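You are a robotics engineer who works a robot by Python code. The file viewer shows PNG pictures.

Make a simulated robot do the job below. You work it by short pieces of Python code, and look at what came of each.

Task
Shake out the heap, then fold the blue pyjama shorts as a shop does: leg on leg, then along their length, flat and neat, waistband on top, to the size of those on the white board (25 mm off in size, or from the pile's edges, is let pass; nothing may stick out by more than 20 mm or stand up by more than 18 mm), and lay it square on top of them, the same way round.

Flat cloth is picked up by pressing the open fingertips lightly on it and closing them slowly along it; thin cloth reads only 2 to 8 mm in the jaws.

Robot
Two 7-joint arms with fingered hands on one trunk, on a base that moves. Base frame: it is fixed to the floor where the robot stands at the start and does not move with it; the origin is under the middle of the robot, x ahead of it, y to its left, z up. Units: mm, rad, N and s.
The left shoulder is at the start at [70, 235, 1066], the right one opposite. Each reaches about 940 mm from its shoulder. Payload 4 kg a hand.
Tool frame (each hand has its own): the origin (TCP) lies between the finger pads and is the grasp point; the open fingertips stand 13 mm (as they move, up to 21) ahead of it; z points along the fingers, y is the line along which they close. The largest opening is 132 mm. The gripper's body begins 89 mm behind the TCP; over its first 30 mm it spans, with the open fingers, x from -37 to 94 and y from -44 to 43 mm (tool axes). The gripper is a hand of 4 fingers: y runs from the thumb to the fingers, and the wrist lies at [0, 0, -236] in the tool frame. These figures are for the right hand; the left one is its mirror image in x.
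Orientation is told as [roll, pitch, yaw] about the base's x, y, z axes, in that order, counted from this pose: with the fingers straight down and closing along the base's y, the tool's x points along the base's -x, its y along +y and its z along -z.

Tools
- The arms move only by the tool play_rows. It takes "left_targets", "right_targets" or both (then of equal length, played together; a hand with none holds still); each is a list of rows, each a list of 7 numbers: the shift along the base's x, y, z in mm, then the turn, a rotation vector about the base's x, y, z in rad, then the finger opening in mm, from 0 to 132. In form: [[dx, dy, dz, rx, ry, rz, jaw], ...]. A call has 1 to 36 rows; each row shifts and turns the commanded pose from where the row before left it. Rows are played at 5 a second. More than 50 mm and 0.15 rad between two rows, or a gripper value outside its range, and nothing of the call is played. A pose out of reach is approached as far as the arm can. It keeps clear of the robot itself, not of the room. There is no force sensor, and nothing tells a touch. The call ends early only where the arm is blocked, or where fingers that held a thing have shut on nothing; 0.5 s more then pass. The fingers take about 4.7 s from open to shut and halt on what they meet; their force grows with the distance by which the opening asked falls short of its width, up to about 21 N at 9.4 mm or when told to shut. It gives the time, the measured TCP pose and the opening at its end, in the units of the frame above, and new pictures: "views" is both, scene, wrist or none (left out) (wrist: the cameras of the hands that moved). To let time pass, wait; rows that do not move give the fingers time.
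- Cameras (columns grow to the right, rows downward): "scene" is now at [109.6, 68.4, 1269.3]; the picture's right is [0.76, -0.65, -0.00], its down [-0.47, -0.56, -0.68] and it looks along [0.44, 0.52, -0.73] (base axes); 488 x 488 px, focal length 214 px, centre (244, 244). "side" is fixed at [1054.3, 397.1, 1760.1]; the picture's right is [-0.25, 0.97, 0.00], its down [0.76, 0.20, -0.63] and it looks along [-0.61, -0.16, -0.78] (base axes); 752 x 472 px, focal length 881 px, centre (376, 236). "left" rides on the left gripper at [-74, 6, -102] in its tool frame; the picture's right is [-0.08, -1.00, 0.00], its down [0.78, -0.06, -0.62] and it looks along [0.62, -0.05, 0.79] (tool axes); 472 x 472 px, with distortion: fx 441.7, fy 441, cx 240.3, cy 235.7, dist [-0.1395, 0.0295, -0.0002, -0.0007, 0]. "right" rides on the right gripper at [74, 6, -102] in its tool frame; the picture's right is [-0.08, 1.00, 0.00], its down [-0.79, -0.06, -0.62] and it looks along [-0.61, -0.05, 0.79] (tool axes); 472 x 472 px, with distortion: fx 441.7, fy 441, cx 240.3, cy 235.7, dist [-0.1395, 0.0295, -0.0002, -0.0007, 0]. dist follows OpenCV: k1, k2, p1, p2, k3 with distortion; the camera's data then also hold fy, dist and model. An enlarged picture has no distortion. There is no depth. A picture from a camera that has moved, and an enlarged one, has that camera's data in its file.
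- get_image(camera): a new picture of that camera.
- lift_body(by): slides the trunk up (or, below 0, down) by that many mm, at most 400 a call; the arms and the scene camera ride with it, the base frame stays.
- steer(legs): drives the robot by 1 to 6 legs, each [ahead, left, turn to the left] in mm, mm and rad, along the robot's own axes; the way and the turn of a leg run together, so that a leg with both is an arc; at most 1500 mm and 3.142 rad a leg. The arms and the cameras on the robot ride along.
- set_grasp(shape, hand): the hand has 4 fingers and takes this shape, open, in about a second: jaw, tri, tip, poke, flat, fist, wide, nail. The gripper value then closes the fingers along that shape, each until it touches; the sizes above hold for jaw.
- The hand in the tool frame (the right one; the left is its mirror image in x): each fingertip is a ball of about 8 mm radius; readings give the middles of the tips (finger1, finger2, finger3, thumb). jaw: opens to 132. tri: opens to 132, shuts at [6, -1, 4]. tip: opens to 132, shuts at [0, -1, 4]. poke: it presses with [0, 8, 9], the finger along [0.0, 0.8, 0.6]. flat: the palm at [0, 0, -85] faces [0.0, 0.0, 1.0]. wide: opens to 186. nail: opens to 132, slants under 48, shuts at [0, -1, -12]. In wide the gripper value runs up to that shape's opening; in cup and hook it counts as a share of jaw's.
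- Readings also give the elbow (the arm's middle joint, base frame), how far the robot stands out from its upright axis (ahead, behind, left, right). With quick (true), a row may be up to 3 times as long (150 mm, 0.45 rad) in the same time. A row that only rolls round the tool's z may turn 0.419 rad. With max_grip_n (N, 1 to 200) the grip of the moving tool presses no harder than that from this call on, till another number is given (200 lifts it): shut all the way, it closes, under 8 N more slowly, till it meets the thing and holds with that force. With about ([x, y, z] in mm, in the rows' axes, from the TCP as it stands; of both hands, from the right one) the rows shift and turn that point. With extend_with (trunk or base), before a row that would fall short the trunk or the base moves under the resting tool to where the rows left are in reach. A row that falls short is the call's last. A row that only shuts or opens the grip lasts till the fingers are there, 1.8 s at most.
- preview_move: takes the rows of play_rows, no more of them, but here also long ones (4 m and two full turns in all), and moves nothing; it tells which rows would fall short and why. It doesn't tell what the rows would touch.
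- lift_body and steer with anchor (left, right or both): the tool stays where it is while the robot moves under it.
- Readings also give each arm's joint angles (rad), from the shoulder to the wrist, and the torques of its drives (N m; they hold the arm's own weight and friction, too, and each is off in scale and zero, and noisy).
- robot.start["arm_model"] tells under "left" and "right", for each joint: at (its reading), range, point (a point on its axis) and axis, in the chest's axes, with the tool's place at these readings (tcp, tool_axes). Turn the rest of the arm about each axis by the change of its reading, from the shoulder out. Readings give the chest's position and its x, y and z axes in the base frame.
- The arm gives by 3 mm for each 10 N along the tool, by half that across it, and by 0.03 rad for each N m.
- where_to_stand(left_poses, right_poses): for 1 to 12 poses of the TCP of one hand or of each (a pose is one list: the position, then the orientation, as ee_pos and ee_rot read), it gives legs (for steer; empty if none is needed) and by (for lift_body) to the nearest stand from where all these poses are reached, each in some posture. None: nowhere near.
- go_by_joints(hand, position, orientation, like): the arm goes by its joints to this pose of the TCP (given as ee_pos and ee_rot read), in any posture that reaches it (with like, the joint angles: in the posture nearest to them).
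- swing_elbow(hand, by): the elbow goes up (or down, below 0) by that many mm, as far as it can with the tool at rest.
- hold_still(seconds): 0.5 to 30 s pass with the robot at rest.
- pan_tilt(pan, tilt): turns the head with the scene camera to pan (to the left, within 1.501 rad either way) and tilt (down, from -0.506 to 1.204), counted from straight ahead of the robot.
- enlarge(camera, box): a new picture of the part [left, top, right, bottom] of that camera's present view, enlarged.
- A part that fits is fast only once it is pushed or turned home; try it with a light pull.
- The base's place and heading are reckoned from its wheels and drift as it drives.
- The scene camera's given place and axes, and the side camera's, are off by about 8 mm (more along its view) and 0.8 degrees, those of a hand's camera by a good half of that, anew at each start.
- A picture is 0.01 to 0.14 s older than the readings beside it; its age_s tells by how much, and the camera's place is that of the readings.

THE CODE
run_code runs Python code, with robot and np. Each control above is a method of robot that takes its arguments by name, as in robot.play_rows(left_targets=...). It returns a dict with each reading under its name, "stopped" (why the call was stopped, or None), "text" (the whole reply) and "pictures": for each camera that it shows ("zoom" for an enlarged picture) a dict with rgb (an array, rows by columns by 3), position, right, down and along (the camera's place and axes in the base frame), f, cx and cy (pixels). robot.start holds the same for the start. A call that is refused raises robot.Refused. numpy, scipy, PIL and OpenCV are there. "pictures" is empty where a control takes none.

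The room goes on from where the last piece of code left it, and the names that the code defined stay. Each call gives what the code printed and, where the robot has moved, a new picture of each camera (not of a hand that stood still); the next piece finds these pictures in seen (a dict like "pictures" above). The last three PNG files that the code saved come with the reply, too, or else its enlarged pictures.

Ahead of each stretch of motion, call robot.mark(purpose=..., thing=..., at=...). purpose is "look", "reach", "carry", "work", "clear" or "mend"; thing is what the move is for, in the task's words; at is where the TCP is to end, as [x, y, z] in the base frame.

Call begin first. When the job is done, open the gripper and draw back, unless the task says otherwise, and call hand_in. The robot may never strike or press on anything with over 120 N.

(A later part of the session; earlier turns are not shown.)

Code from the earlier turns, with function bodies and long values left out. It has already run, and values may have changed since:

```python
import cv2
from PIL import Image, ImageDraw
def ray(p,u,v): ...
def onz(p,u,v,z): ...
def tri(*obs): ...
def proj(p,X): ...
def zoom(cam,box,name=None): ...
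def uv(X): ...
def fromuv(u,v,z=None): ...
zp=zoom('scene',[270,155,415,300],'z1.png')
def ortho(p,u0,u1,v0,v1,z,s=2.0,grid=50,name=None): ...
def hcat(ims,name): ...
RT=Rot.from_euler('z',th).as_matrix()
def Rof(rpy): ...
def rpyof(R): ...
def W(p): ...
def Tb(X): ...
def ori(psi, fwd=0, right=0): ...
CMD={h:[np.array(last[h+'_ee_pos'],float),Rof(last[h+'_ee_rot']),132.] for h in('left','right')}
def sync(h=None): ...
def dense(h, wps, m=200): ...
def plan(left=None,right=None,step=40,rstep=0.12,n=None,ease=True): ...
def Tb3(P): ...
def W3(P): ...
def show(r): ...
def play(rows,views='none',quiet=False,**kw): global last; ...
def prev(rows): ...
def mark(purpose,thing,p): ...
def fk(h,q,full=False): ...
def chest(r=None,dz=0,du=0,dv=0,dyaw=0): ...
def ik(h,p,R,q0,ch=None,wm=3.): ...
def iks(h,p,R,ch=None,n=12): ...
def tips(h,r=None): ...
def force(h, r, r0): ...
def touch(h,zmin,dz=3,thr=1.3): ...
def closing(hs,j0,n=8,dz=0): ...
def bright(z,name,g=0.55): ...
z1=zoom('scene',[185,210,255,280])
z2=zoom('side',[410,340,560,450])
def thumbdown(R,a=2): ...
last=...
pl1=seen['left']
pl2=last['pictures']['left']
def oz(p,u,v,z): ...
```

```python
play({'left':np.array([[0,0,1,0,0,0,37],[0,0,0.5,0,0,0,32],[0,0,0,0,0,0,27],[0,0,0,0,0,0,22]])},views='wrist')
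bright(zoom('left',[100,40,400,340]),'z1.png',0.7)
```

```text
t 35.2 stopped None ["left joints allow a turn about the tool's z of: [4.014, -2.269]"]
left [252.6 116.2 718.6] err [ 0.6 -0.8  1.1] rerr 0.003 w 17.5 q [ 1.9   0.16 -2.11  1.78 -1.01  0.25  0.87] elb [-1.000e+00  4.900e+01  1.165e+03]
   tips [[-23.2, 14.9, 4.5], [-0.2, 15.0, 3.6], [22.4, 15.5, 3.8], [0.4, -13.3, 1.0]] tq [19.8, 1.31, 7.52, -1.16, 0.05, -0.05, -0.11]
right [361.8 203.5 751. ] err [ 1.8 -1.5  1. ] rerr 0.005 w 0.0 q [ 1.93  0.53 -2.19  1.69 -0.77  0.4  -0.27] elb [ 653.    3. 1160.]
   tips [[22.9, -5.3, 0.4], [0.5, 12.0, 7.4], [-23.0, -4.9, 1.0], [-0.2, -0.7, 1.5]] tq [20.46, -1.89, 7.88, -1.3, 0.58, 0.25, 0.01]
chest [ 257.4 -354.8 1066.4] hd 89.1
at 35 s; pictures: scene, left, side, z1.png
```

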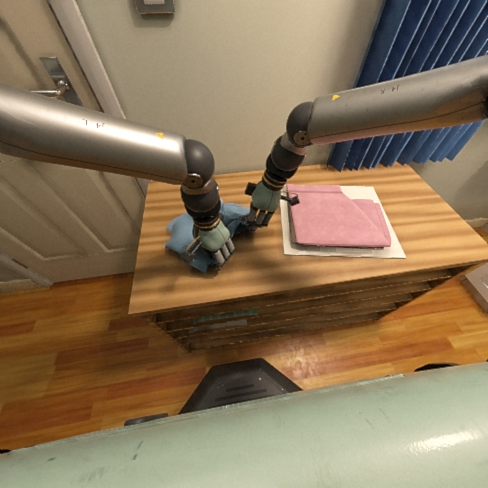

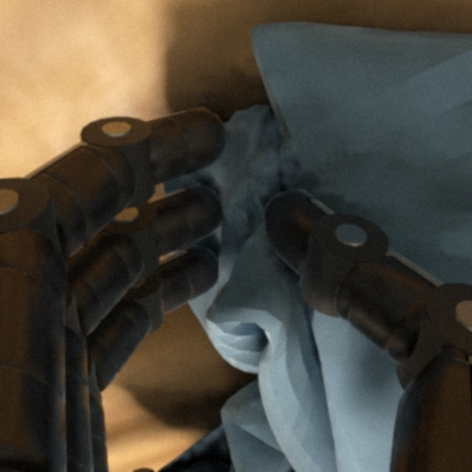

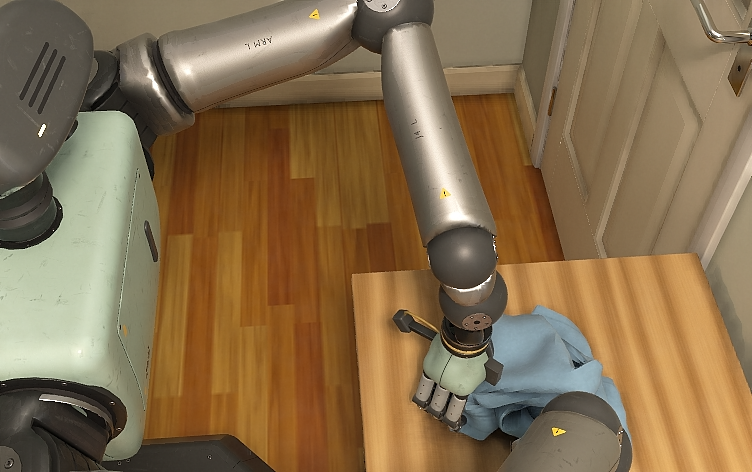

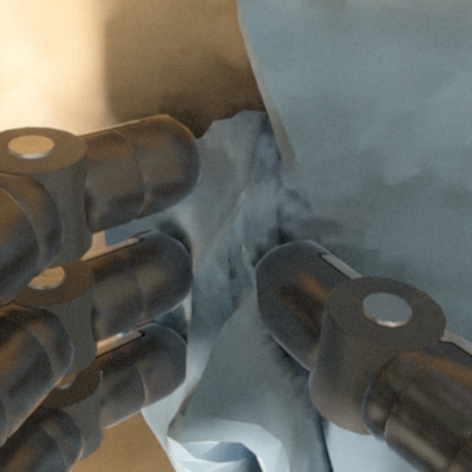

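```python
play({'left':np.array([[0,0,-0.5,0,0,0,15],[0,0,-0.5,0,0,0,10],[0,0,0,0,0,0,5],[0,0,0,0,0,0,0],[0,0,0,0,0,0,0]])})
bright(zoom('left',[140,120,340,320]),'z1.png',0.7)
mark('work','blue shorts: lift the left end of the waistband',(240,80,765))
play(plan(left=[((253,112,735),ori(222),0),((240,80,765),ori(205),0)],step=18,rstep=0.08),views='wrist')
bright(zoom('scene',[170,190,290,300]),'z2.png',0.7)
```

```text
t 36.5 stopped None ["left joints allow a turn about the tool's z of: [4.014, -2.269]"]
left [252.5 115.9 718.2] err [ 0.5 -1.1  1.7] rerr 0.005 w 8.9 q [ 1.9   0.16 -2.11  1.78 -1.    0.25  0.87] elb [-1.000e+00  4.900e+01  1.165e+03]
   tips [[-23.2, 5.4, 1.8], [0.2, 12.2, 4.5], [23.3, 7.3, 2.6], [0.1, -6.0, -0.4]] tq [19.38, 1.31, 7.16, -1.7, 0.04, -0.2, -0.12]
right [361.7 203.5 750.8] err [ 1.7 -1.5  0.8] rerr 0.005 w 0.0 q [ 1.93  0.53 -2.19  1.69 -0.77  0.4  -0.27] elb [ 653.    4. 1160.]
   tips [[22.9, -5.3, 0.4], [0.5, 12.0, 7.4], [-23.0, -4.9, 1.0], [-0.2, -0.7, 1.5]] tq [21.11, -0.76, 8.15, -1.27, 0.49, 0.23, 0.04]
chest [ 257.4 -354.7 1066.4] hd 89.1
t 38.4 stopped None ["left joints allow a turn about the tool's z of: [3.84, -2.443]"]
left [240.3  79.7 765.3] err [ 0.3 -0.3  0.3] rerr 0.003 w 2.6 q [ 2.05  0.19 -2.08  1.98 -1.02  0.27  0.63] elb [ -11.   30. 1213.]
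   tips [[-23.2, -0.3, 0.9], [-0.1, 13.2, 5.5], [22.8, 3.0, 2.5], [0.1, -4.6, -0.1]] tq [18.61, 1.72, 7.6, -1.05, -0.01, 0.05, -0.09]
right [361.8 203.6 750.7] err [ 1.8 -1.4  0.7] rerr 0.005 w 0.0 q [ 1.93  0.53 -2.19  1.69 -0.77  0.4  -0.27] elb [ 653.    4. 1160.]
   tips [[22.9, -5.3, 0.4], [0.5, 12.0, 7.4], [-23.1, -5.8, 0.8], [-0.2, -0.7, 1.5]] tq [21.09, -2.08, 8.17, -1.01, 0.66, 0.21, -0.02]
chest [ 257.3 -354.4 1066.4] hd 89.1
at 38 s; pictures: scene, left, side, z1.png, z2.png
```

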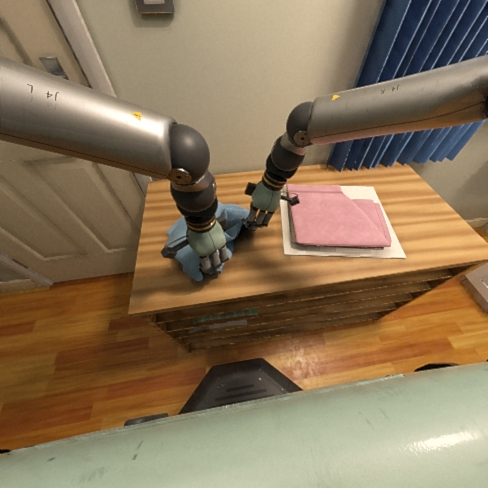

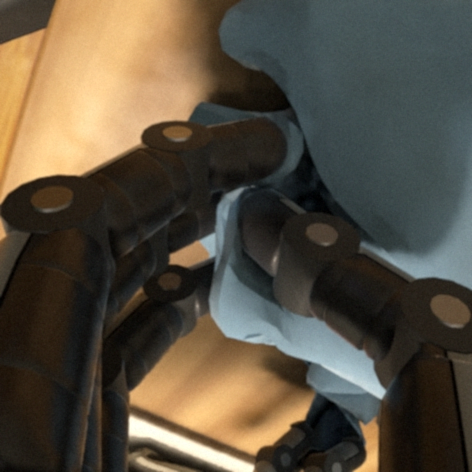

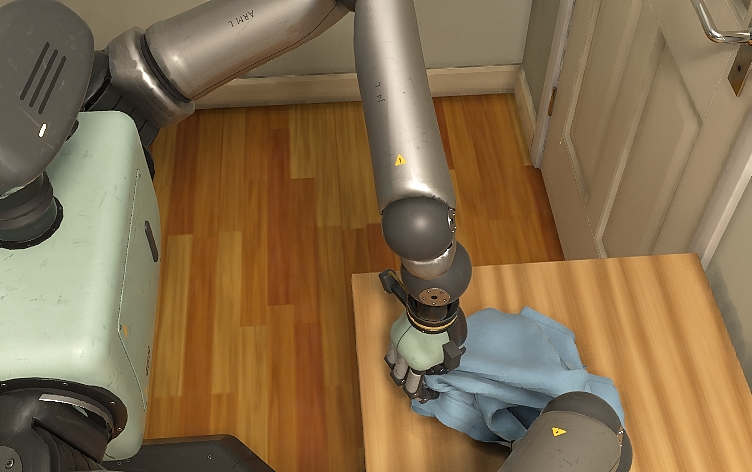

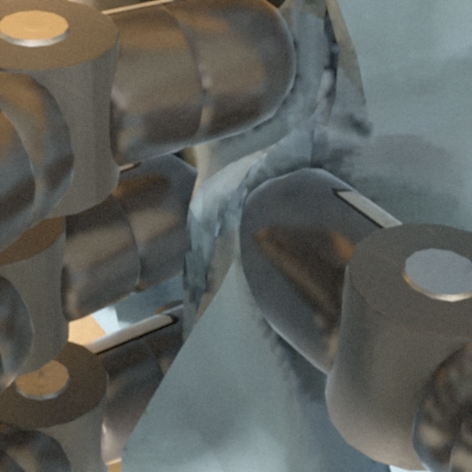

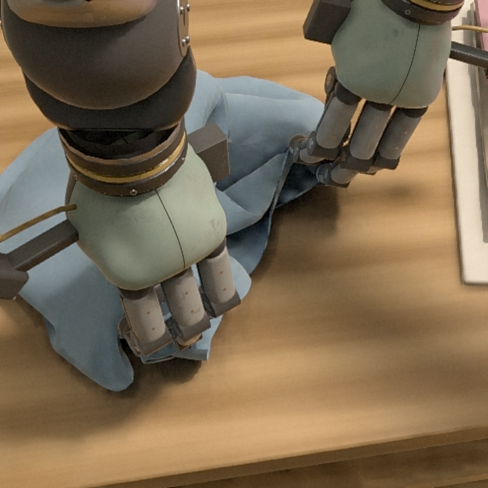

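```python
mark('work','shake out the blue shorts: lift by the waistband',(110,110,1260))
rows=plan(left=[((205,60,850),ori(195,5),0),((120,90,980),ori(180,10),0)],right=[((375,150,840),ori(178,5,-12),0),((400,90,980),ori(180,10,0),0)],step=30)
prev(rows)
play(rows,views='both')
```

```text
11 rows: every row is in reach
left fingertips at the last pose, as now bent (base frame): [[368.0, 283.0, 979.0], [394.0, 279.0, 972.0], [413.0, 295.0, 977.0], [389.0, 294.0, 981.0]]
right fingertips at the last pose, as now bent (base frame): [[676.0, 394.0, 981.0], [660.0, 370.0, 972.0], [633.0, 379.0, 982.0], [656.0, 382.0, 980.0]]
t 41.2 stopped None ["left joints allow a turn about the tool's z of: [2.967, -2.967]", "right joints allow a turn about the tool's z of: [2.967, -2.967]"]
left [124.1  90.1 981.5] err [4.1 0.1 1.5] rerr 0.012 w 2.2 q [ 2.57  0.57 -2.02  2.15 -1.22  0.58 -0.04] elb [-138. -104. 1318.]
   tips [[-23.2, -0.3, 0.9], [-0.1, 13.2, 5.5], [23.3, 5.1, 4.0], [0.1, -4.6, -0.1]] tq [14.4, -0.77, 2.49, -3.43, -4.08, -0.26, -0.1]
right [396.2  88.8 982.7] err [-3.8 -1.2  2.7] rerr 0.015 w 0.0 q [ 2.57  0.56 -2.03  2.13 -1.19  0.59 -0.06] elb [ 655. -116. 1321.]
   tips [[22.9, -5.3, 0.4], [0.5, 12.0, 7.4], [-22.9, -3.6, 0.8], [-0.2, -0.7, 1.5]] tq [13.28, -0.44, 0.87, -4.06, -4.26, -0.24, 0.06]
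chest [ 256.3 -355.6 1066.8] hd 89.1
at 41 s; pictures: scene, right, left, side
```

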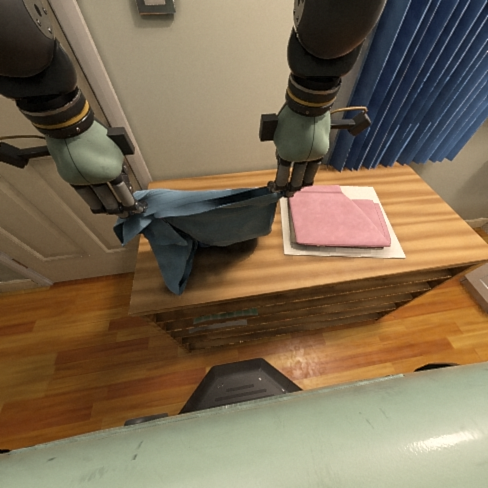

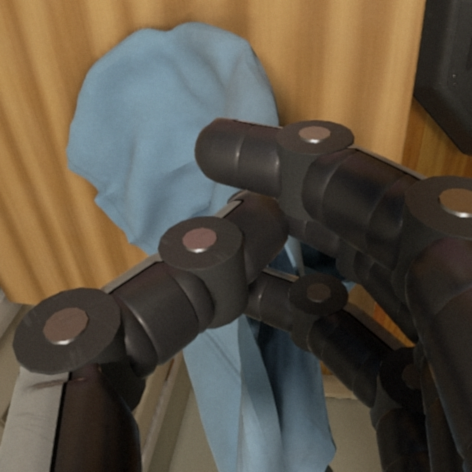

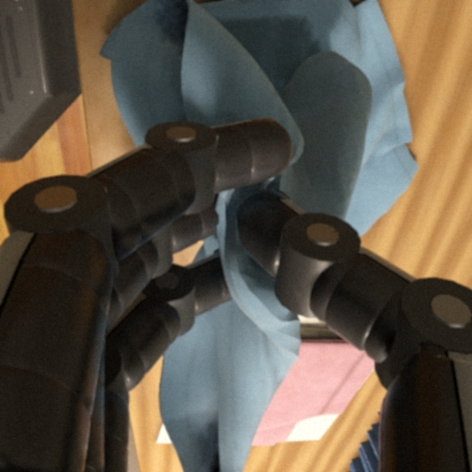

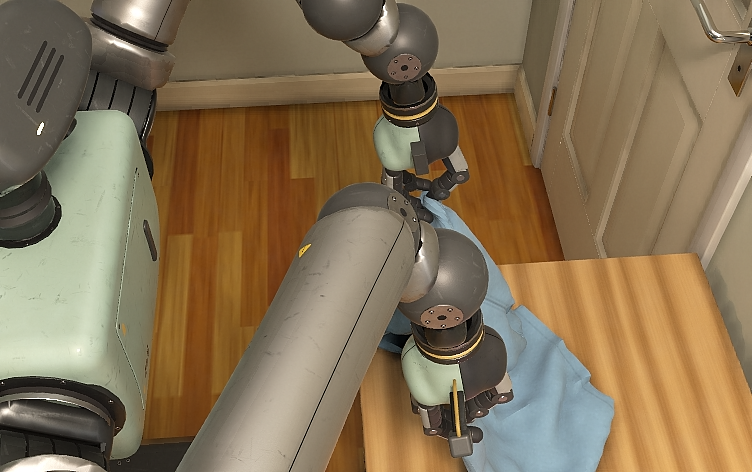

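```python
bright(zoom('scene',[95,160,215,300]),'z1.png',0.7)
bright(zoom('scene',[180,150,320,290]),'z2.png',0.7)
bright(zoom('left',[60,0,420,360]),'z3.png',0.7)
```

```text
at 43 s; pictures: z1.png, z2.png, z3.png
```

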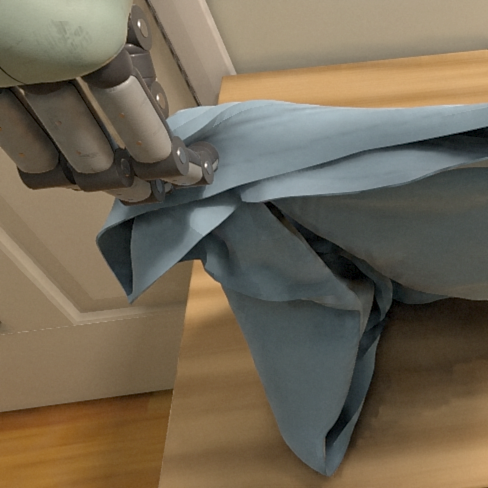

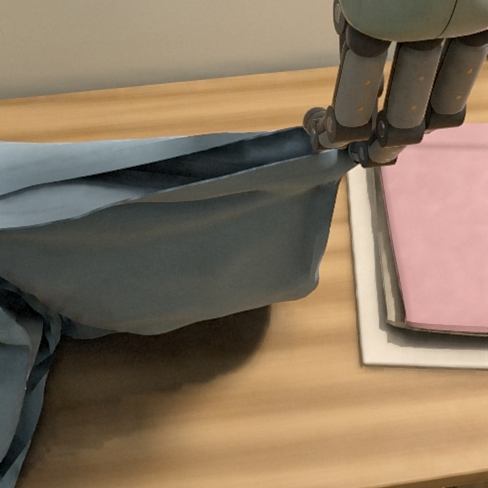

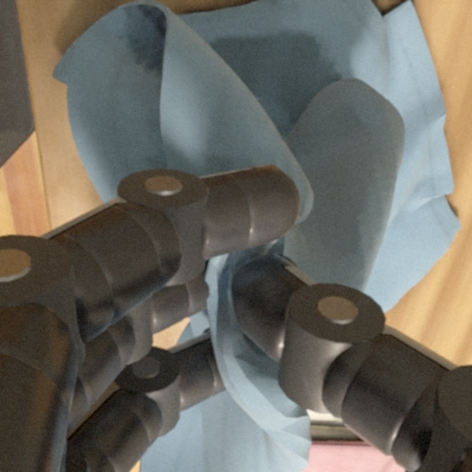

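```python
play(plan(left=[((132,105,1000),ori(180,15),0)],right=[((388,105,1000),ori(180,15,0),0)],n=2))
def lift(by,**kw):
    global last
    last=robot.lift_body(by=by,**kw)
    if 'anchor' not in kw:
        for h in CMD: CMD[h][0]=CMD[h][0]+[0,0,by]
    show(last)
lift(290)
```

```text
t 43.5 stopped None ["left joints allow a turn about the tool's z of: [2.967, -2.967]", "right joints allow a turn about the tool's z of: [2.967, -2.967]"]
left [ 131.4  104.1 1000.7] err [-0.6 -0.9  0.7] rerr 0.007 w 2.2 q [ 2.61  0.54 -2.01  2.13 -1.22  0.55 -0.02] elb [-129. -112. 1328.]
   tips [[-22.9, -2.0, 1.6], [-0.1, 13.2, 5.5], [23.3, 4.2, 4.0], [0.1, -4.6, -0.1]] tq [13.1, -2.38, 6.37, -5.02, -0.51, -0.52, -0.06]
right [ 389.3  103.2 1001.7] err [ 1.3 -1.8  1.7] rerr 0.006 w 0.0 q [ 2.6   0.53 -2.01  2.11 -1.21  0.55 -0.04] elb [ 646. -122. 1329.]
   tips [[22.2, -6.4, 0.0], [0.5, 12.0, 7.4], [-22.9, -3.6, 0.8], [-0.2, -0.7, 1.5]] tq [12.66, -2.05, 4.73, -4.68, -0.49, -0.28, 0.02]
chest [ 256.5 -355.7 1065.4] hd 89.1
t 47.7 stopped None []
left [ 131.9  104.7 1289.1] err [-0.1 -0.3 -0.9] rerr 0.007 w 2.2 q [ 2.61  0.54 -2.01  2.13 -1.22  0.55 -0.01] elb [-128. -111. 1618.]
   tips [[-22.9, -2.0, 1.6], [-0.1, 13.2, 5.5], [23.3, 4.2, 4.0], [0.1, -4.6, -0.1]] tq [14.49, -1.3, 6.58, -5.22, -0.61, -0.35, -0.09]
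right [ 389.3  104.1 1290.9] err [ 1.3 -0.9  0.9] rerr 0.006 w 0.0 q [ 2.6   0.53 -2.01  2.12 -1.2   0.55 -0.04] elb [ 646. -122. 1619.]
   tips [[22.2, -6.4, 0.0], [0.5, 12.0, 7.4], [-23.0, -4.4, 1.2], [-0.2, -0.7, 1.5]] tq [13.81, -2.25, 5.65, -4.9, -0.73, -0.15, -0.06]
chest [ 256.6 -354.7 1355.5] hd 89.1
at 48 s; pictures: scene, right, left, side
```

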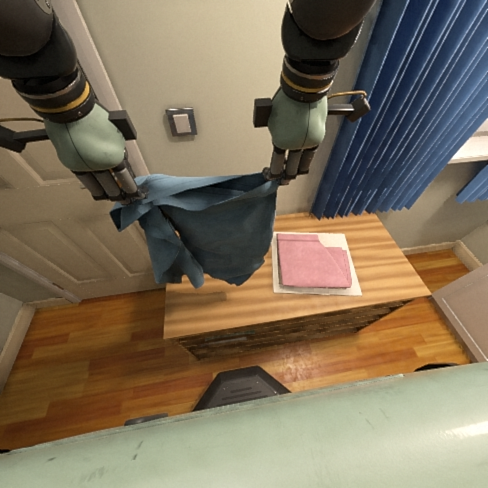

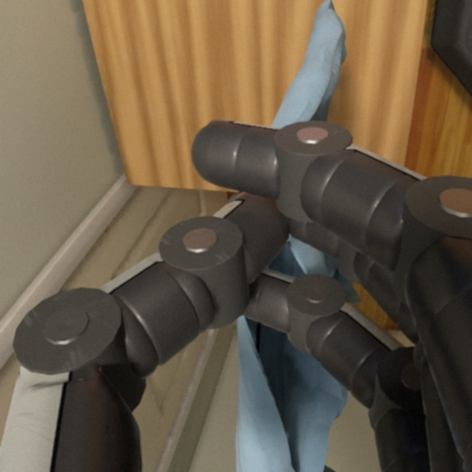

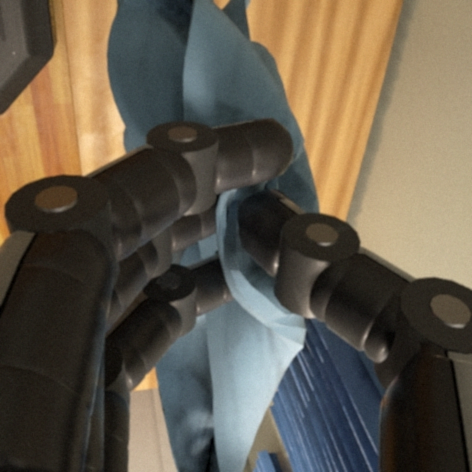

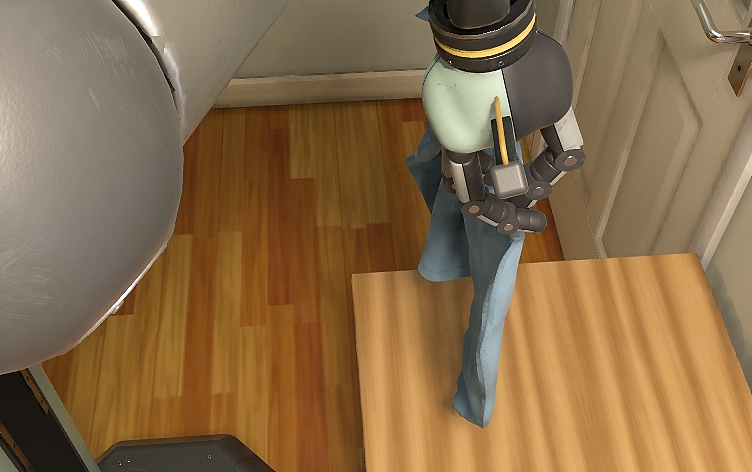

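```python
bright(zoom('scene',[100,150,300,300]),'z1.png',0.6)
bright(zoom('scene',[100,160,185,245]),'z2.png',0.6)
bright(zoom('left',[130,120,370,440]),'z3.png',0.7)
```

```text
at 48 s; pictures: z1.png, z2.png, z3.png
```

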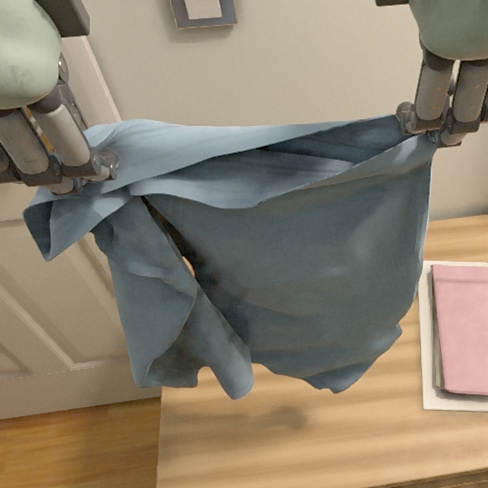

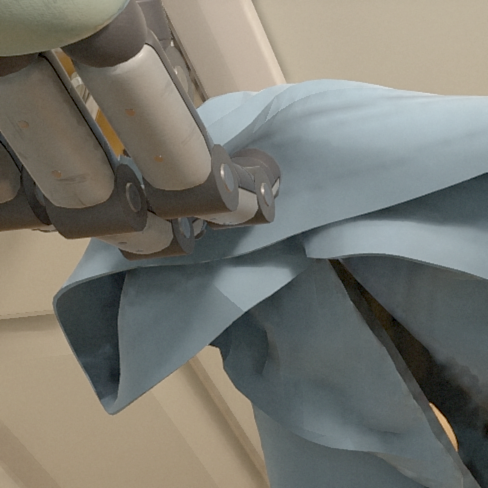

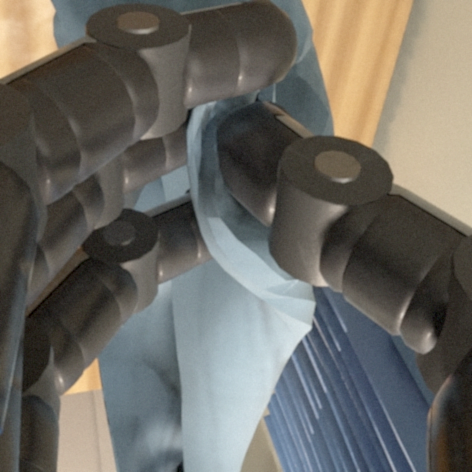

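```python
za=zoom('scene',[100,150,300,300]);zb=zoom('side',[380,90,600,450],'z2.png');bright(zoom('scene',[190,220,290,300]),'z1.png',0.6);bright(zoom('right',[230,0,400,330]),'z3.png',0.7)
sd=seen['side'];sc=seen['scene']
def T3(*o):
    X,e=tri(*o);return Tb(X).round(),e
print(T3((za,335,392),(sd,485,428)),T3((za,402,330),(sd,485,428)),T3((za,402,330),(seen['right'],330,2)),T3((za,402,330),(seen['right'],330,2),(sd,485,428)))
print(T3((za,47,260),(sd,415,15)))
print(T3((za,135,385),(sd,405,162)),T3((za,235,398),(sd,420,272)))
```

```text
(array([300., 142., 756.]), [8.1, 8.1]) (array([395., 114., 961.]), [0.2, 0.2]) (array([392., 107., 972.]), [0.4, 0.4]) (array([393., 111., 964.]), [0.9, 4.1, 3.3])
(array([  75.,   70., 1223.]), [2.2, 2.2])
(array([  72.,   65., 1008.]), [0.1, 0.1]) (array([167.,  75., 916.]), [1.0, 1.0])
at 48 s; pictures: z2.png, z1.png, z3.png
```

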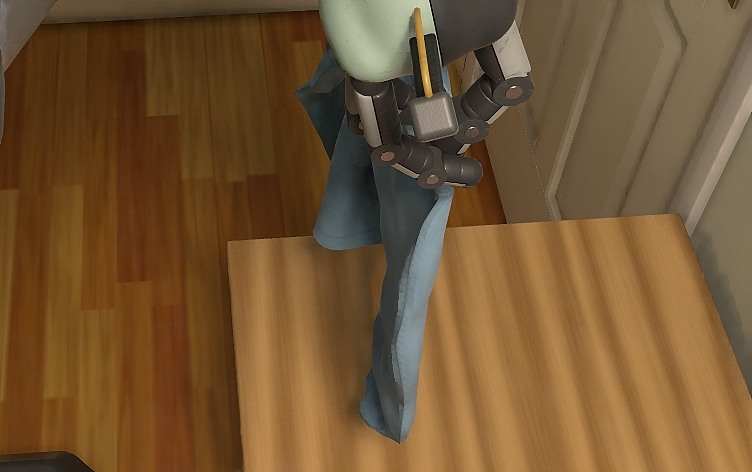

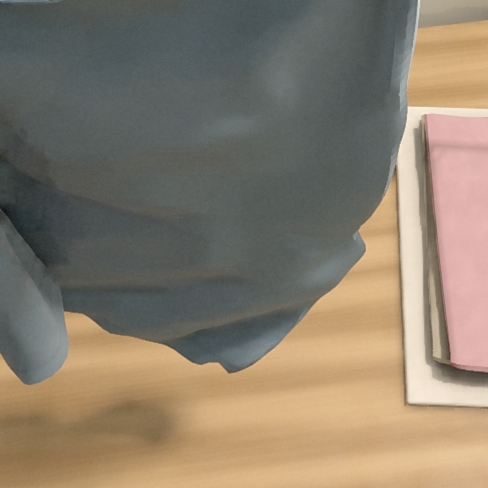

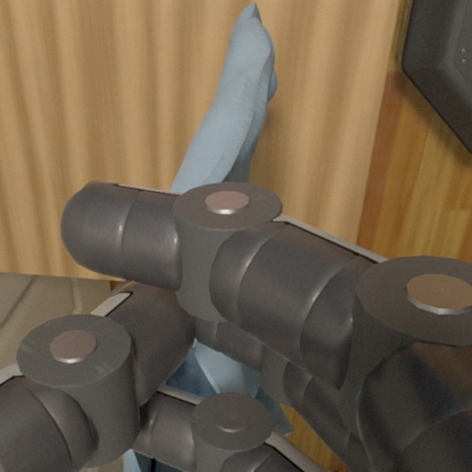

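```python
def vortho(p,u0,u1,z0,z1,v,s=1.5,grid=50,g=0.6):
    us=np.arange(u0,u1,1/s);zs_=np.arange(z1,z0,-1/s);U,Z=np.meshgrid(us,zs_)
    X=W3(np.stack([U,np.full_like(U,v),Z],-1).reshape(-1,3));q=proj(p,X).reshape(*U.shape,2).astype(np.float32)
    im=cv2.remap(np.ascontiguousarray(p['rgb']),q[...,0]-.5,q[...,1]-.5,cv2.INTER_CUBIC);im=Image.fromarray((255*(im/255.)**g).astype(np.uint8));d=ImageDraw.Draw(im,'RGBA')
    for u in range(int(np.ceil(u0/grid)*grid),int(u1),grid): d.line([((u-u0)*s,0),((u-u0)*s,im.size[1])],fill=(255,255,255,60));d.text(((u-u0)*s+2,2),str(u),fill=(255,0,0,255))
    for z in range(int(np.ceil(z0/grid)*grid),int(z1),grid): d.line([(0,(z1-z)*s),(im.size[0],(z1-z)*s)],fill=(255,255,255,60));d.text((2,(z1-z)*s+2),str(z),fill=(255,0,0,255))
    return im
za=zoom('scene',[130,165,290,300])
vortho(za,20,480,740,1330,108).save('o1.png')
ortho(zp,440,900,20,460,728,s=1.8,grid=50).save('o2.png')
```

```text
at 48 s; pictures: o1.png, o2.png
```

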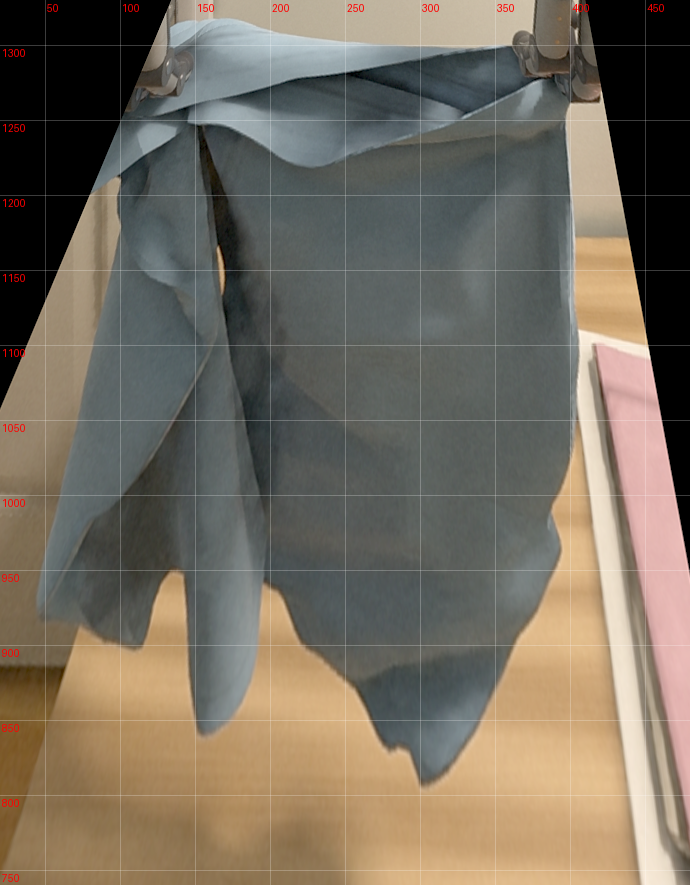

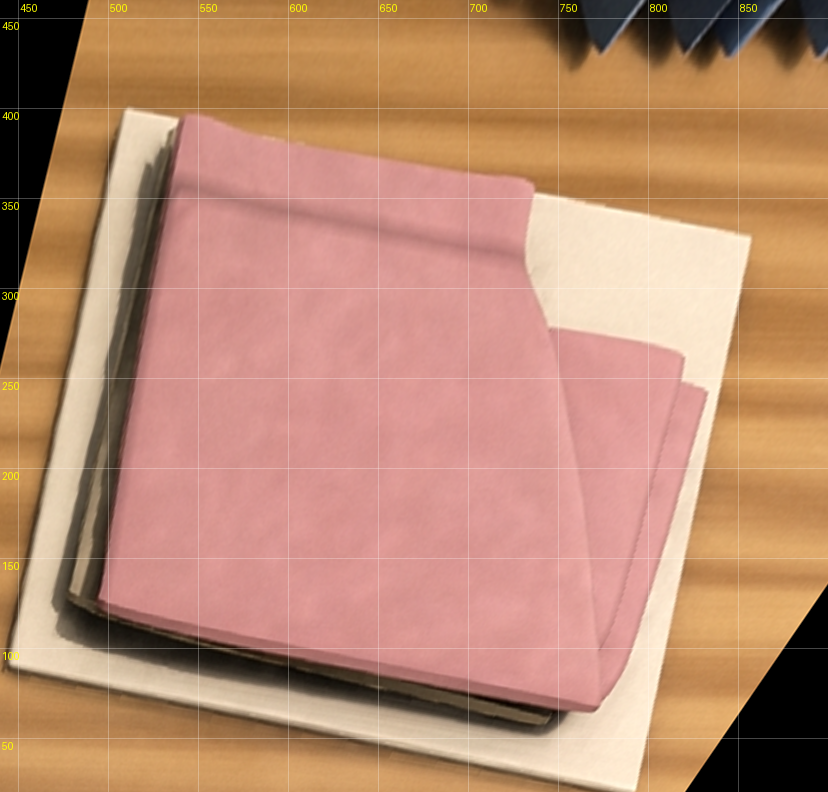

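```python
mark('mend','blue shorts: take the left waistband corner anew',(200,105,1010))
rows=plan(left=[((165,105,1180),ori(180,12,22),0),((268,105,1075),ori(180,10,45),0)],step=35)
prev(rows)
play(rows)
rows=plan(left=[((268,105,1077),None,30),((262,105,1082),None,55),((195,95,1100),ori(180,10,50),75)],n=12,ease=False)
rows={'left':np.array([[0,0,0,0,0,0,j] for j in (8,16,24,32,40,48)])}
play(rows,quiet=True)
play(plan(left=[((185,95,1085),ori(180,10,50),75)],step=20),views='both')
```

```text
9 rows: every row is in reach
left fingertips at the last pose, as now bent (base frame): [[510.0, 349.0, 1059.0], [535.0, 343.0, 1070.0], [545.0, 355.0, 1088.0], [523.0, 356.0, 1076.0]]
t 50.8 stopped None ["left joints allow a turn about the tool's z of: [2.793, -3.316]"]
left [ 267.1  104.1 1075.4] err [-0.9 -0.9  0.4] rerr 0.002 w 0.0 q [ 1.83  0.79 -2.12  2.21 -0.37 -0.09 -0.19] elb [-201.  -22. 1408.]
   tips [[-23.0, -2.7, 1.5], [0.4, 14.4, 7.1], [23.2, 0.8, 3.0], [-0.1, -3.1, 0.4]] tq [16.65, -2.19, 9.66, 0.76, 1.81, -0.1, -0.14]
right [ 389.1  103.7 1291.3] err [ 1.1 -1.3  1.3] rerr 0.005 w 0.0 q [ 2.6   0.53 -2.01  2.12 -1.2   0.55 -0.04] elb [ 646. -122. 1620.]
   tips [[22.2, -6.4, 0.0], [0.5, 12.0, 7.4], [-22.4, -5.9, 0.1], [-0.2, -0.7, 1.5]] tq [13.47, -1.69, 6.01, -5.44, -0.05, -0.25, 0.02]
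chest [ 256.1 -354.7 1356.8] hd 89.1
t 56.2 stopped None ["left joints allow a turn about the tool's z of: [2.618, -3.316]"]
left [ 184.2   94.6 1084.9] err [-0.8 -0.4 -0.1] rerr 0.002 w 74.9 q [ 1.84  1.12 -2.17  2.26 -0.37  0.1  -0.4 ] elb [-275. -106. 1387.]
   tips [[-23.0, 45.5, 4.9], [0.4, 44.7, 5.3], [23.3, 45.2, 6.0], [0.8, -47.0, 3.8]] tq [13.81, -2.67, 8.92, 1.99, 1.54, 0.12, -0.02]
right [ 389.1  104.4 1290.9] err [ 1.1 -0.6  0.9] rerr 0.005 w 0.0 q [ 2.6   0.53 -2.01  2.12 -1.2   0.55 -0.04] elb [ 646. -122. 1620.]
   tips [[22.2, -6.4, 0.0], [0.5, 12.0, 7.4], [-22.4, -5.9, 0.1], [-0.2, -0.7, 1.5]] tq [14.73, -1.5, 6.66, -4.7, -0.03, -0.24, 0.09]
chest [ 256.  -354.4 1356.8] hd 89.1
at 56 s; pictures: scene, left, side
```

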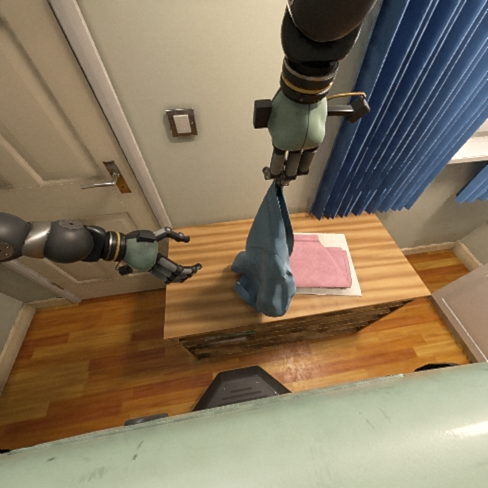

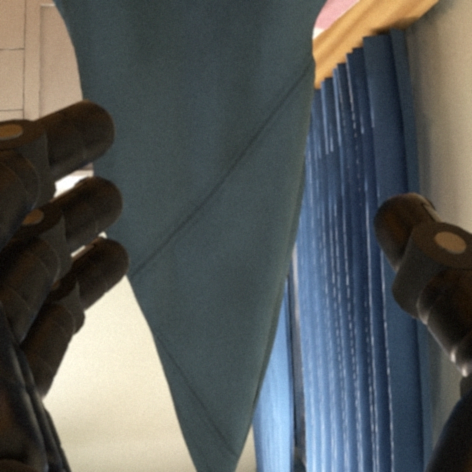

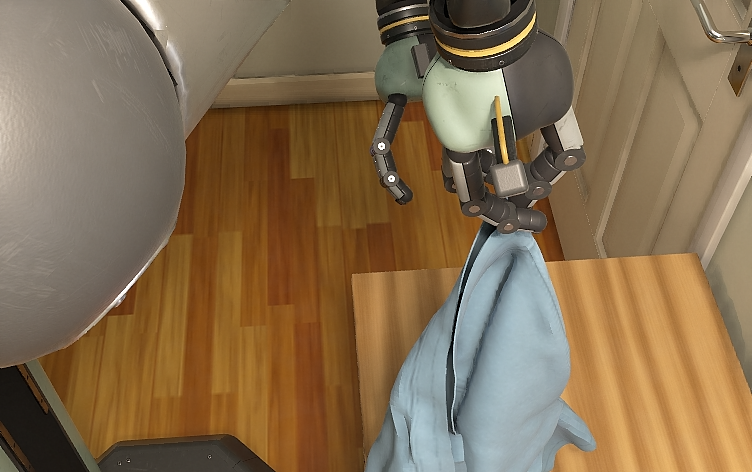

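```python
za=zoom('scene',[200,170,350,320]);bright(za,'z1.png',0.6)
zb=zoom('side',[330,210,620,472]);bright(zb,'z2.png',0.9)
g=robot.get_image(camera='right')['pictures']['right'];gl=robot.get_image(camera='left')['pictures']['left']
hcat([Image.fromarray((255*(x['rgb']/255.)**0.6).astype(np.uint8)) for x in (g,gl)],'z3.png')
```

```text
at 57 s; pictures: z1.png, z2.png, z3.png
```

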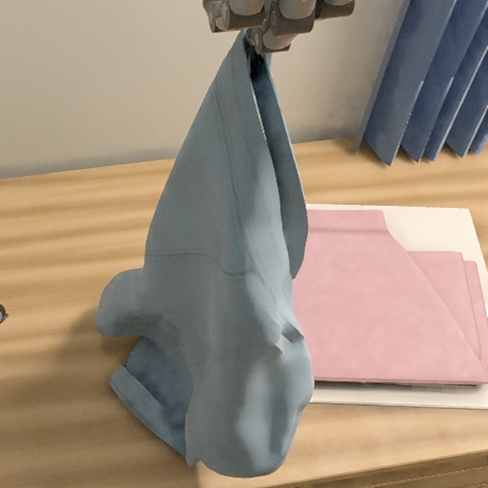

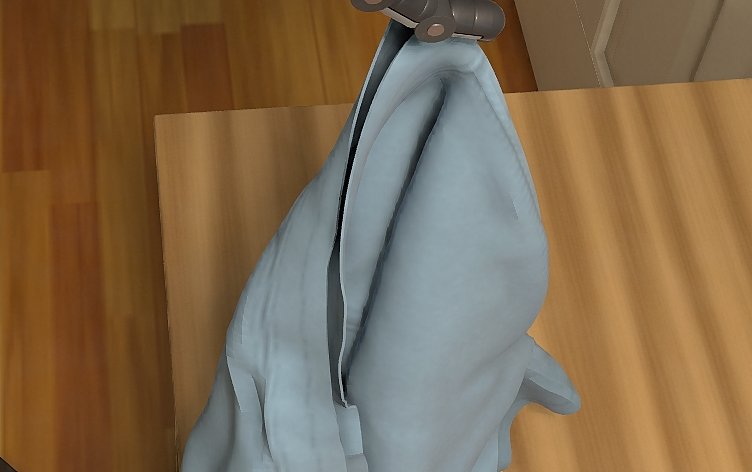

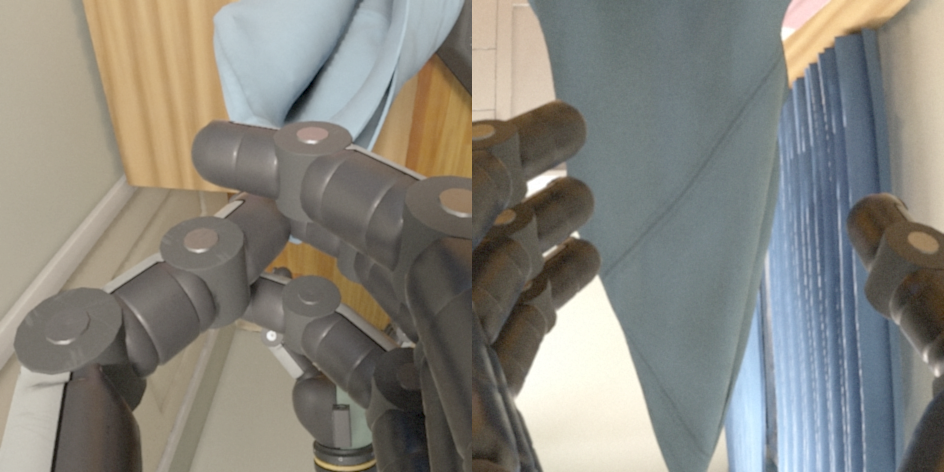

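```python
rows=plan(left=[((170,110,1040),None,90),((150,130,1000),ori(180,10,52),100)],right=[((385,130,1375),ori(150,12),0),((380,170,1395),ori(80,12),0)],step=30,rstep=0.1)
prev(rows)
play(rows)
last=robot.hold_still(seconds=1.0)
```

```text
19 rows: every row is in reach
left fingertips at the last pose, as now bent (base frame): [[416.0, 295.0, 974.0], [429.0, 299.0, 993.0], [443.0, 304.0, 1010.0], [387.0, 381.0, 1003.0]]
right fingertips at the last pose, as now bent (base frame): [[622.0, 428.0, 1391.0], [599.0, 449.0, 1390.0], [614.0, 473.0, 1400.0], [612.0, 450.0, 1395.0]]
t 61.9 stopped None ["left joints allow a turn about the tool's z of: [2.443, -3.665]", "right joints allow a turn about the tool's z of: [1.745, -4.538]"]
left [ 150.3  129.5 1000.7] err [ 0.3 -0.5  0.7] rerr 0.007 w 98.4 q [ 1.6   1.09 -2.16  2.02 -0.24  0.22 -0.61] elb [-271.  -95. 1343.]
   tips [[-23.3, 58.7, 5.0], [0.0, 56.4, 5.7], [23.6, 56.0, 4.8], [-0.2, -59.7, 2.8]] tq [14.41, -1.16, 8.87, 2.67, 1.49, 0.32, -0.04]
right [ 380.6  168.9 1395.9] err [ 0.6 -1.1  0.9] rerr 0.004 w 0.0 q [ 2.68  0.3  -2.13  1.6  -1.33  0.83  1.31] elb [ 574. -128. 1653.]
   tips [[22.2, -6.4, 0.0], [0.6, 12.9, 8.1], [-22.4, -5.9, 0.1], [-0.2, 0.6, 0.0]] tq [16.6, 1.45, 4.8, -5.88, 0.1, -0.1, -0.08]
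chest [ 255.4 -354.4 1356.1] hd 89.1
at 63 s; pictures: scene, right, left, side
```

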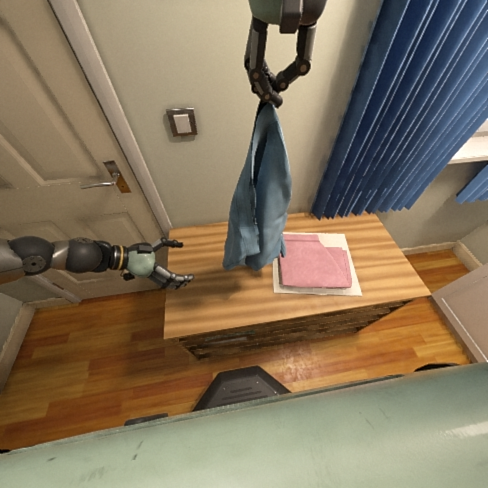

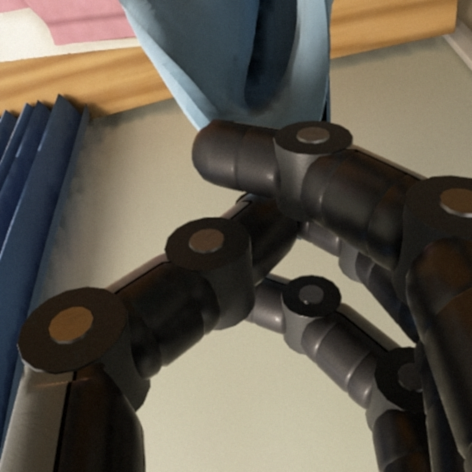

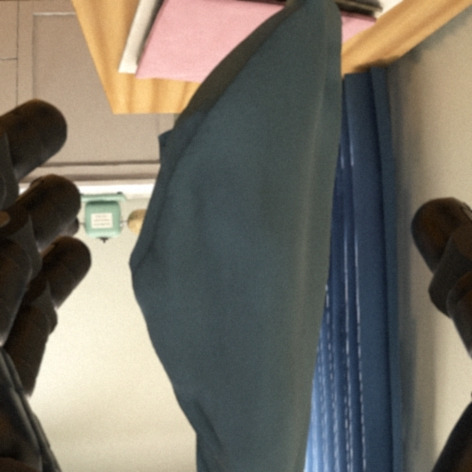

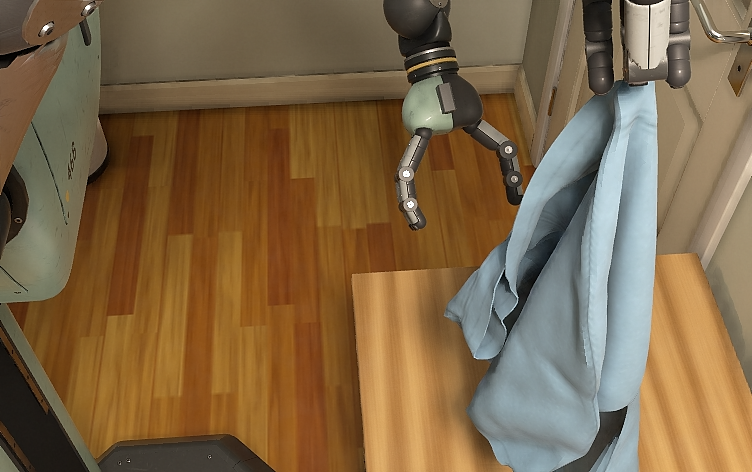

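```python
za=zoom('scene',[205,180,305,280]);bright(za,'z1.png',0.55)
zb=zoom('side',[410,220,600,400]);bright(zb,'z2.png',0.9)
zc=zoom('left',[60,40,360,472]);bright(zc,'z3.png',0.5)
```

```text
at 65 s; pictures: z1.png, z2.png, z3.png
```

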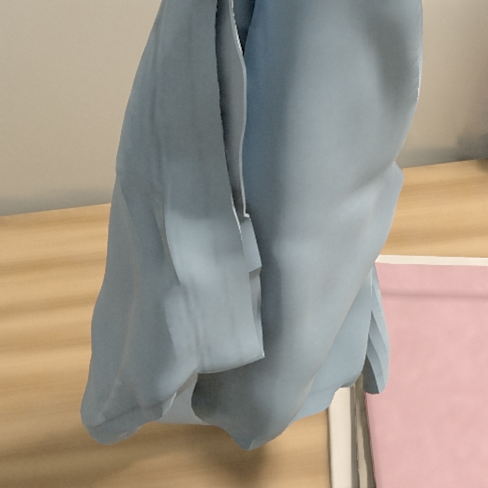

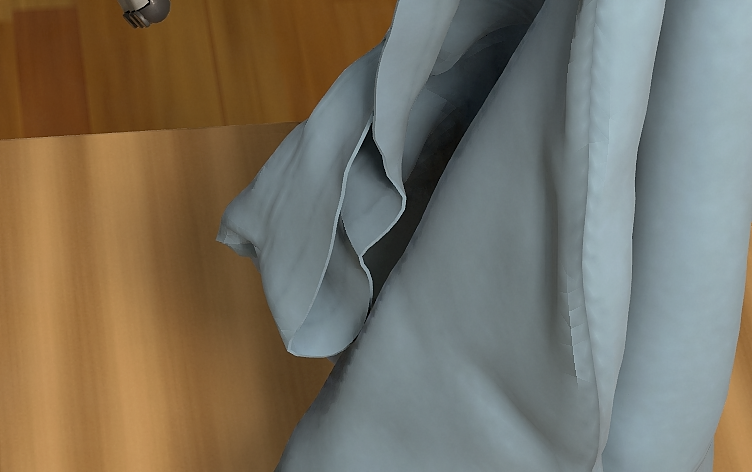

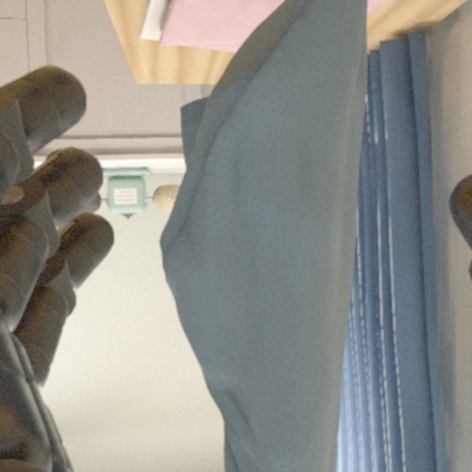

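```python
for n,a,b in [('corner',(264,356),(290,352)),('hip',(105,445),(218,240)),('edge60',(250,275),(330,255)),('edge_top',(235,205),(372,118)),('back kink',(246,214),(404,200)),('kink2',(259,268),(362,257)),('seam50',(197,373),(260,262))]:
    print(n,T3((za,*a),(zb,*b)))
print(T3((za,105,445),(zb,218,240),(zc,161,245)),T3((za,264,356),(zb,290,352),(zc,181,105)))
print(proj(zc,W((350,95,1020))))
```

```text
corner (array([ 364.,   95., 1047.]), [4.5, 4.5])
hip (array([267.,  87., 979.]), [2.2, 2.2])
edge60 (array([ 358.,  108., 1103.]), [0.6, 0.6])
edge_top (array([ 346.,  115., 1160.]), [4.8, 4.8])
back kink (array([ 358.,  129., 1131.]), [2.0, 2.0])
kink2 (array([ 362.,  115., 1103.]), [4.1, 4.1])
seam50 (array([ 324.,   90., 1046.]), [4.1, 4.1])
(array([ 276.,   83., 1010.]), [14.9, 9.2, 14.0]) (array([345., 116., 963.]), [40.7, 30.2, 33.8])
[[171.84754746 235.96897872]]
at 65 s; pictures: none, as the robot has not moved
```

```python
za2=zoom('scene',[200,100,330,280]);zb2=zoom('side',[400,60,700,472])
im=Image.fromarray((255*(za2['rgb']/255.)**0.55).astype(np.uint8)).resize((976,976),Image.BICUBIC);d=ImageDraw.Draw(im)
for k,(a,b) in enumerate([(480,115),(420,225),(365,330),(300,425)]):
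    o,dd=ray(zb,a,b)
    for z in range(900,1300,25):
        X=o+dd*(z-o[2])/dd[2];q=proj(za2,X)[0]*2;d.ellipse([q[0]-2,q[1]-2,q[0]+2,q[1]+2],fill=['red','yellow','lime','magenta'][k]);T=Tb(X);d.text((q[0]+3,q[1]),'%d,%d,%d'%tuple(T) if z%50==0 else '',fill=['red','yellow','lime','magenta'][k])
im.save('o1.png');bright(zb2,'z2.png',1.0);bright(zoom('right',[100,0,360,200]),'z3.png',0.7)
```

```text
at 68 s; pictures: o1.png, z2.png, z3.png
```

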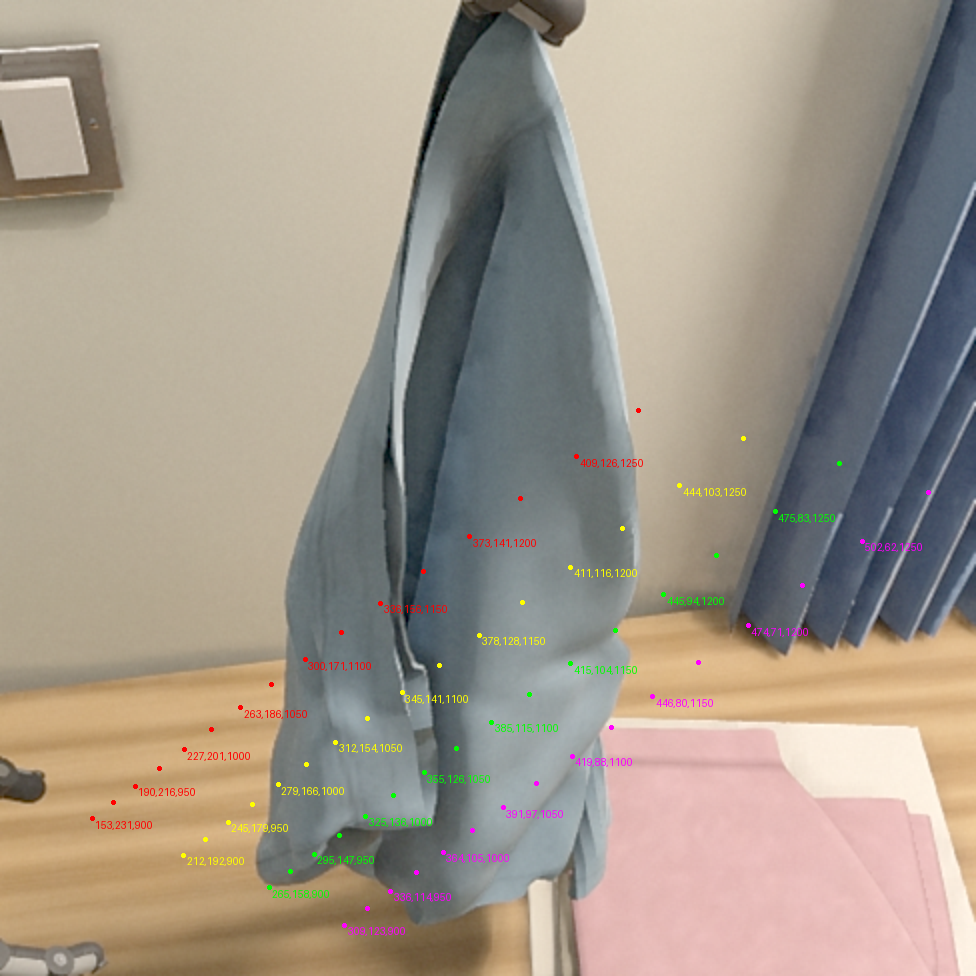

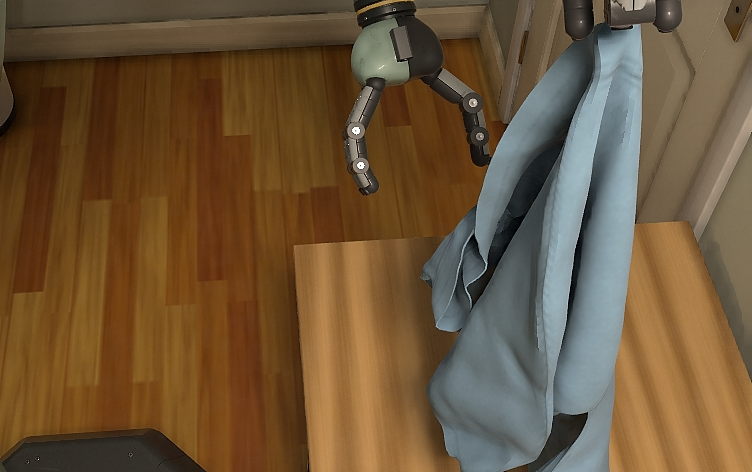

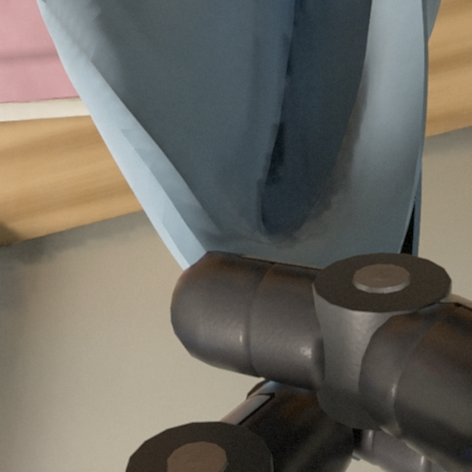

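```python
def zy(z,y):
    z=np.array(z,float);z/=np.linalg.norm(z);y=np.array(y,float);y-=z*(y@z);y/=np.linalg.norm(y);return RT@np.c_[np.cross(y,z),y,z]
def level(az,pitch=0,side=1):
    a=np.radians(az);p=np.radians(pitch);return zy((np.cos(a)*np.cos(p),np.sin(a)*np.cos(p),-np.sin(p)),(side*np.sin(a),-side*np.cos(a),0))
rows=plan(left=[((190,125,1035),level(40,25),70),((268,160,1075),level(72,10),44)],right=[((380,215,1395),ori(35,8),0),((380,260,1392),ori(-8,5),0)],step=30,rstep=0.09)
prev(rows)
for p in ((268,160,1075),(305,295,1060)):
    print(ik('left',p,level(72,10),np.array(last['left_joint angles'])))
print(ik('right',(380,260,1392),ori(-8,5),np.array(last['right_joint angles'])))
```

```text
19 rows: every row is in reach
left fingertips at the last pose, as now bent (base frame): [[565.0, 406.0, 1052.0], [564.0, 410.0, 1074.0], [564.0, 414.0, 1097.0], [448.0, 406.0, 1075.0]]
right fingertips at the last pose, as now bent (base frame): [[561.0, 523.0, 1393.0], [579.0, 548.0, 1386.0], [606.0, 533.0, 1392.0], [582.0, 535.0, 1393.0]]
(array([ 0.0198686 ,  0.32963499, -1.00194413,  2.19736923,  0.80411751,
       -0.56225517, -1.68626728]), 0.022744317086635005, 0.3159007676087149, array([ -64.44361753, -258.94922715, 1019.81669308]))
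(array([ 0.66558615,  0.38928218, -1.37063868,  1.76178864,  0.76234426,
       -0.73194611, -1.03733126]), 0.06575092738189345, 0.7037357419193284, array([ -77.34302682,  -71.74187663, 1098.37263356]))
(array([ 2.4928183 , -0.08712525, -2.56563   ,  0.95907448, -1.35486199,
        1.24638597,  2.4170772 ]), 0.7435264469728479, 4.440892098500626e-16, array([ 450.42594318,  -61.26433924, 1614.74202347]))
at 70 s; pictures: scene, side
```

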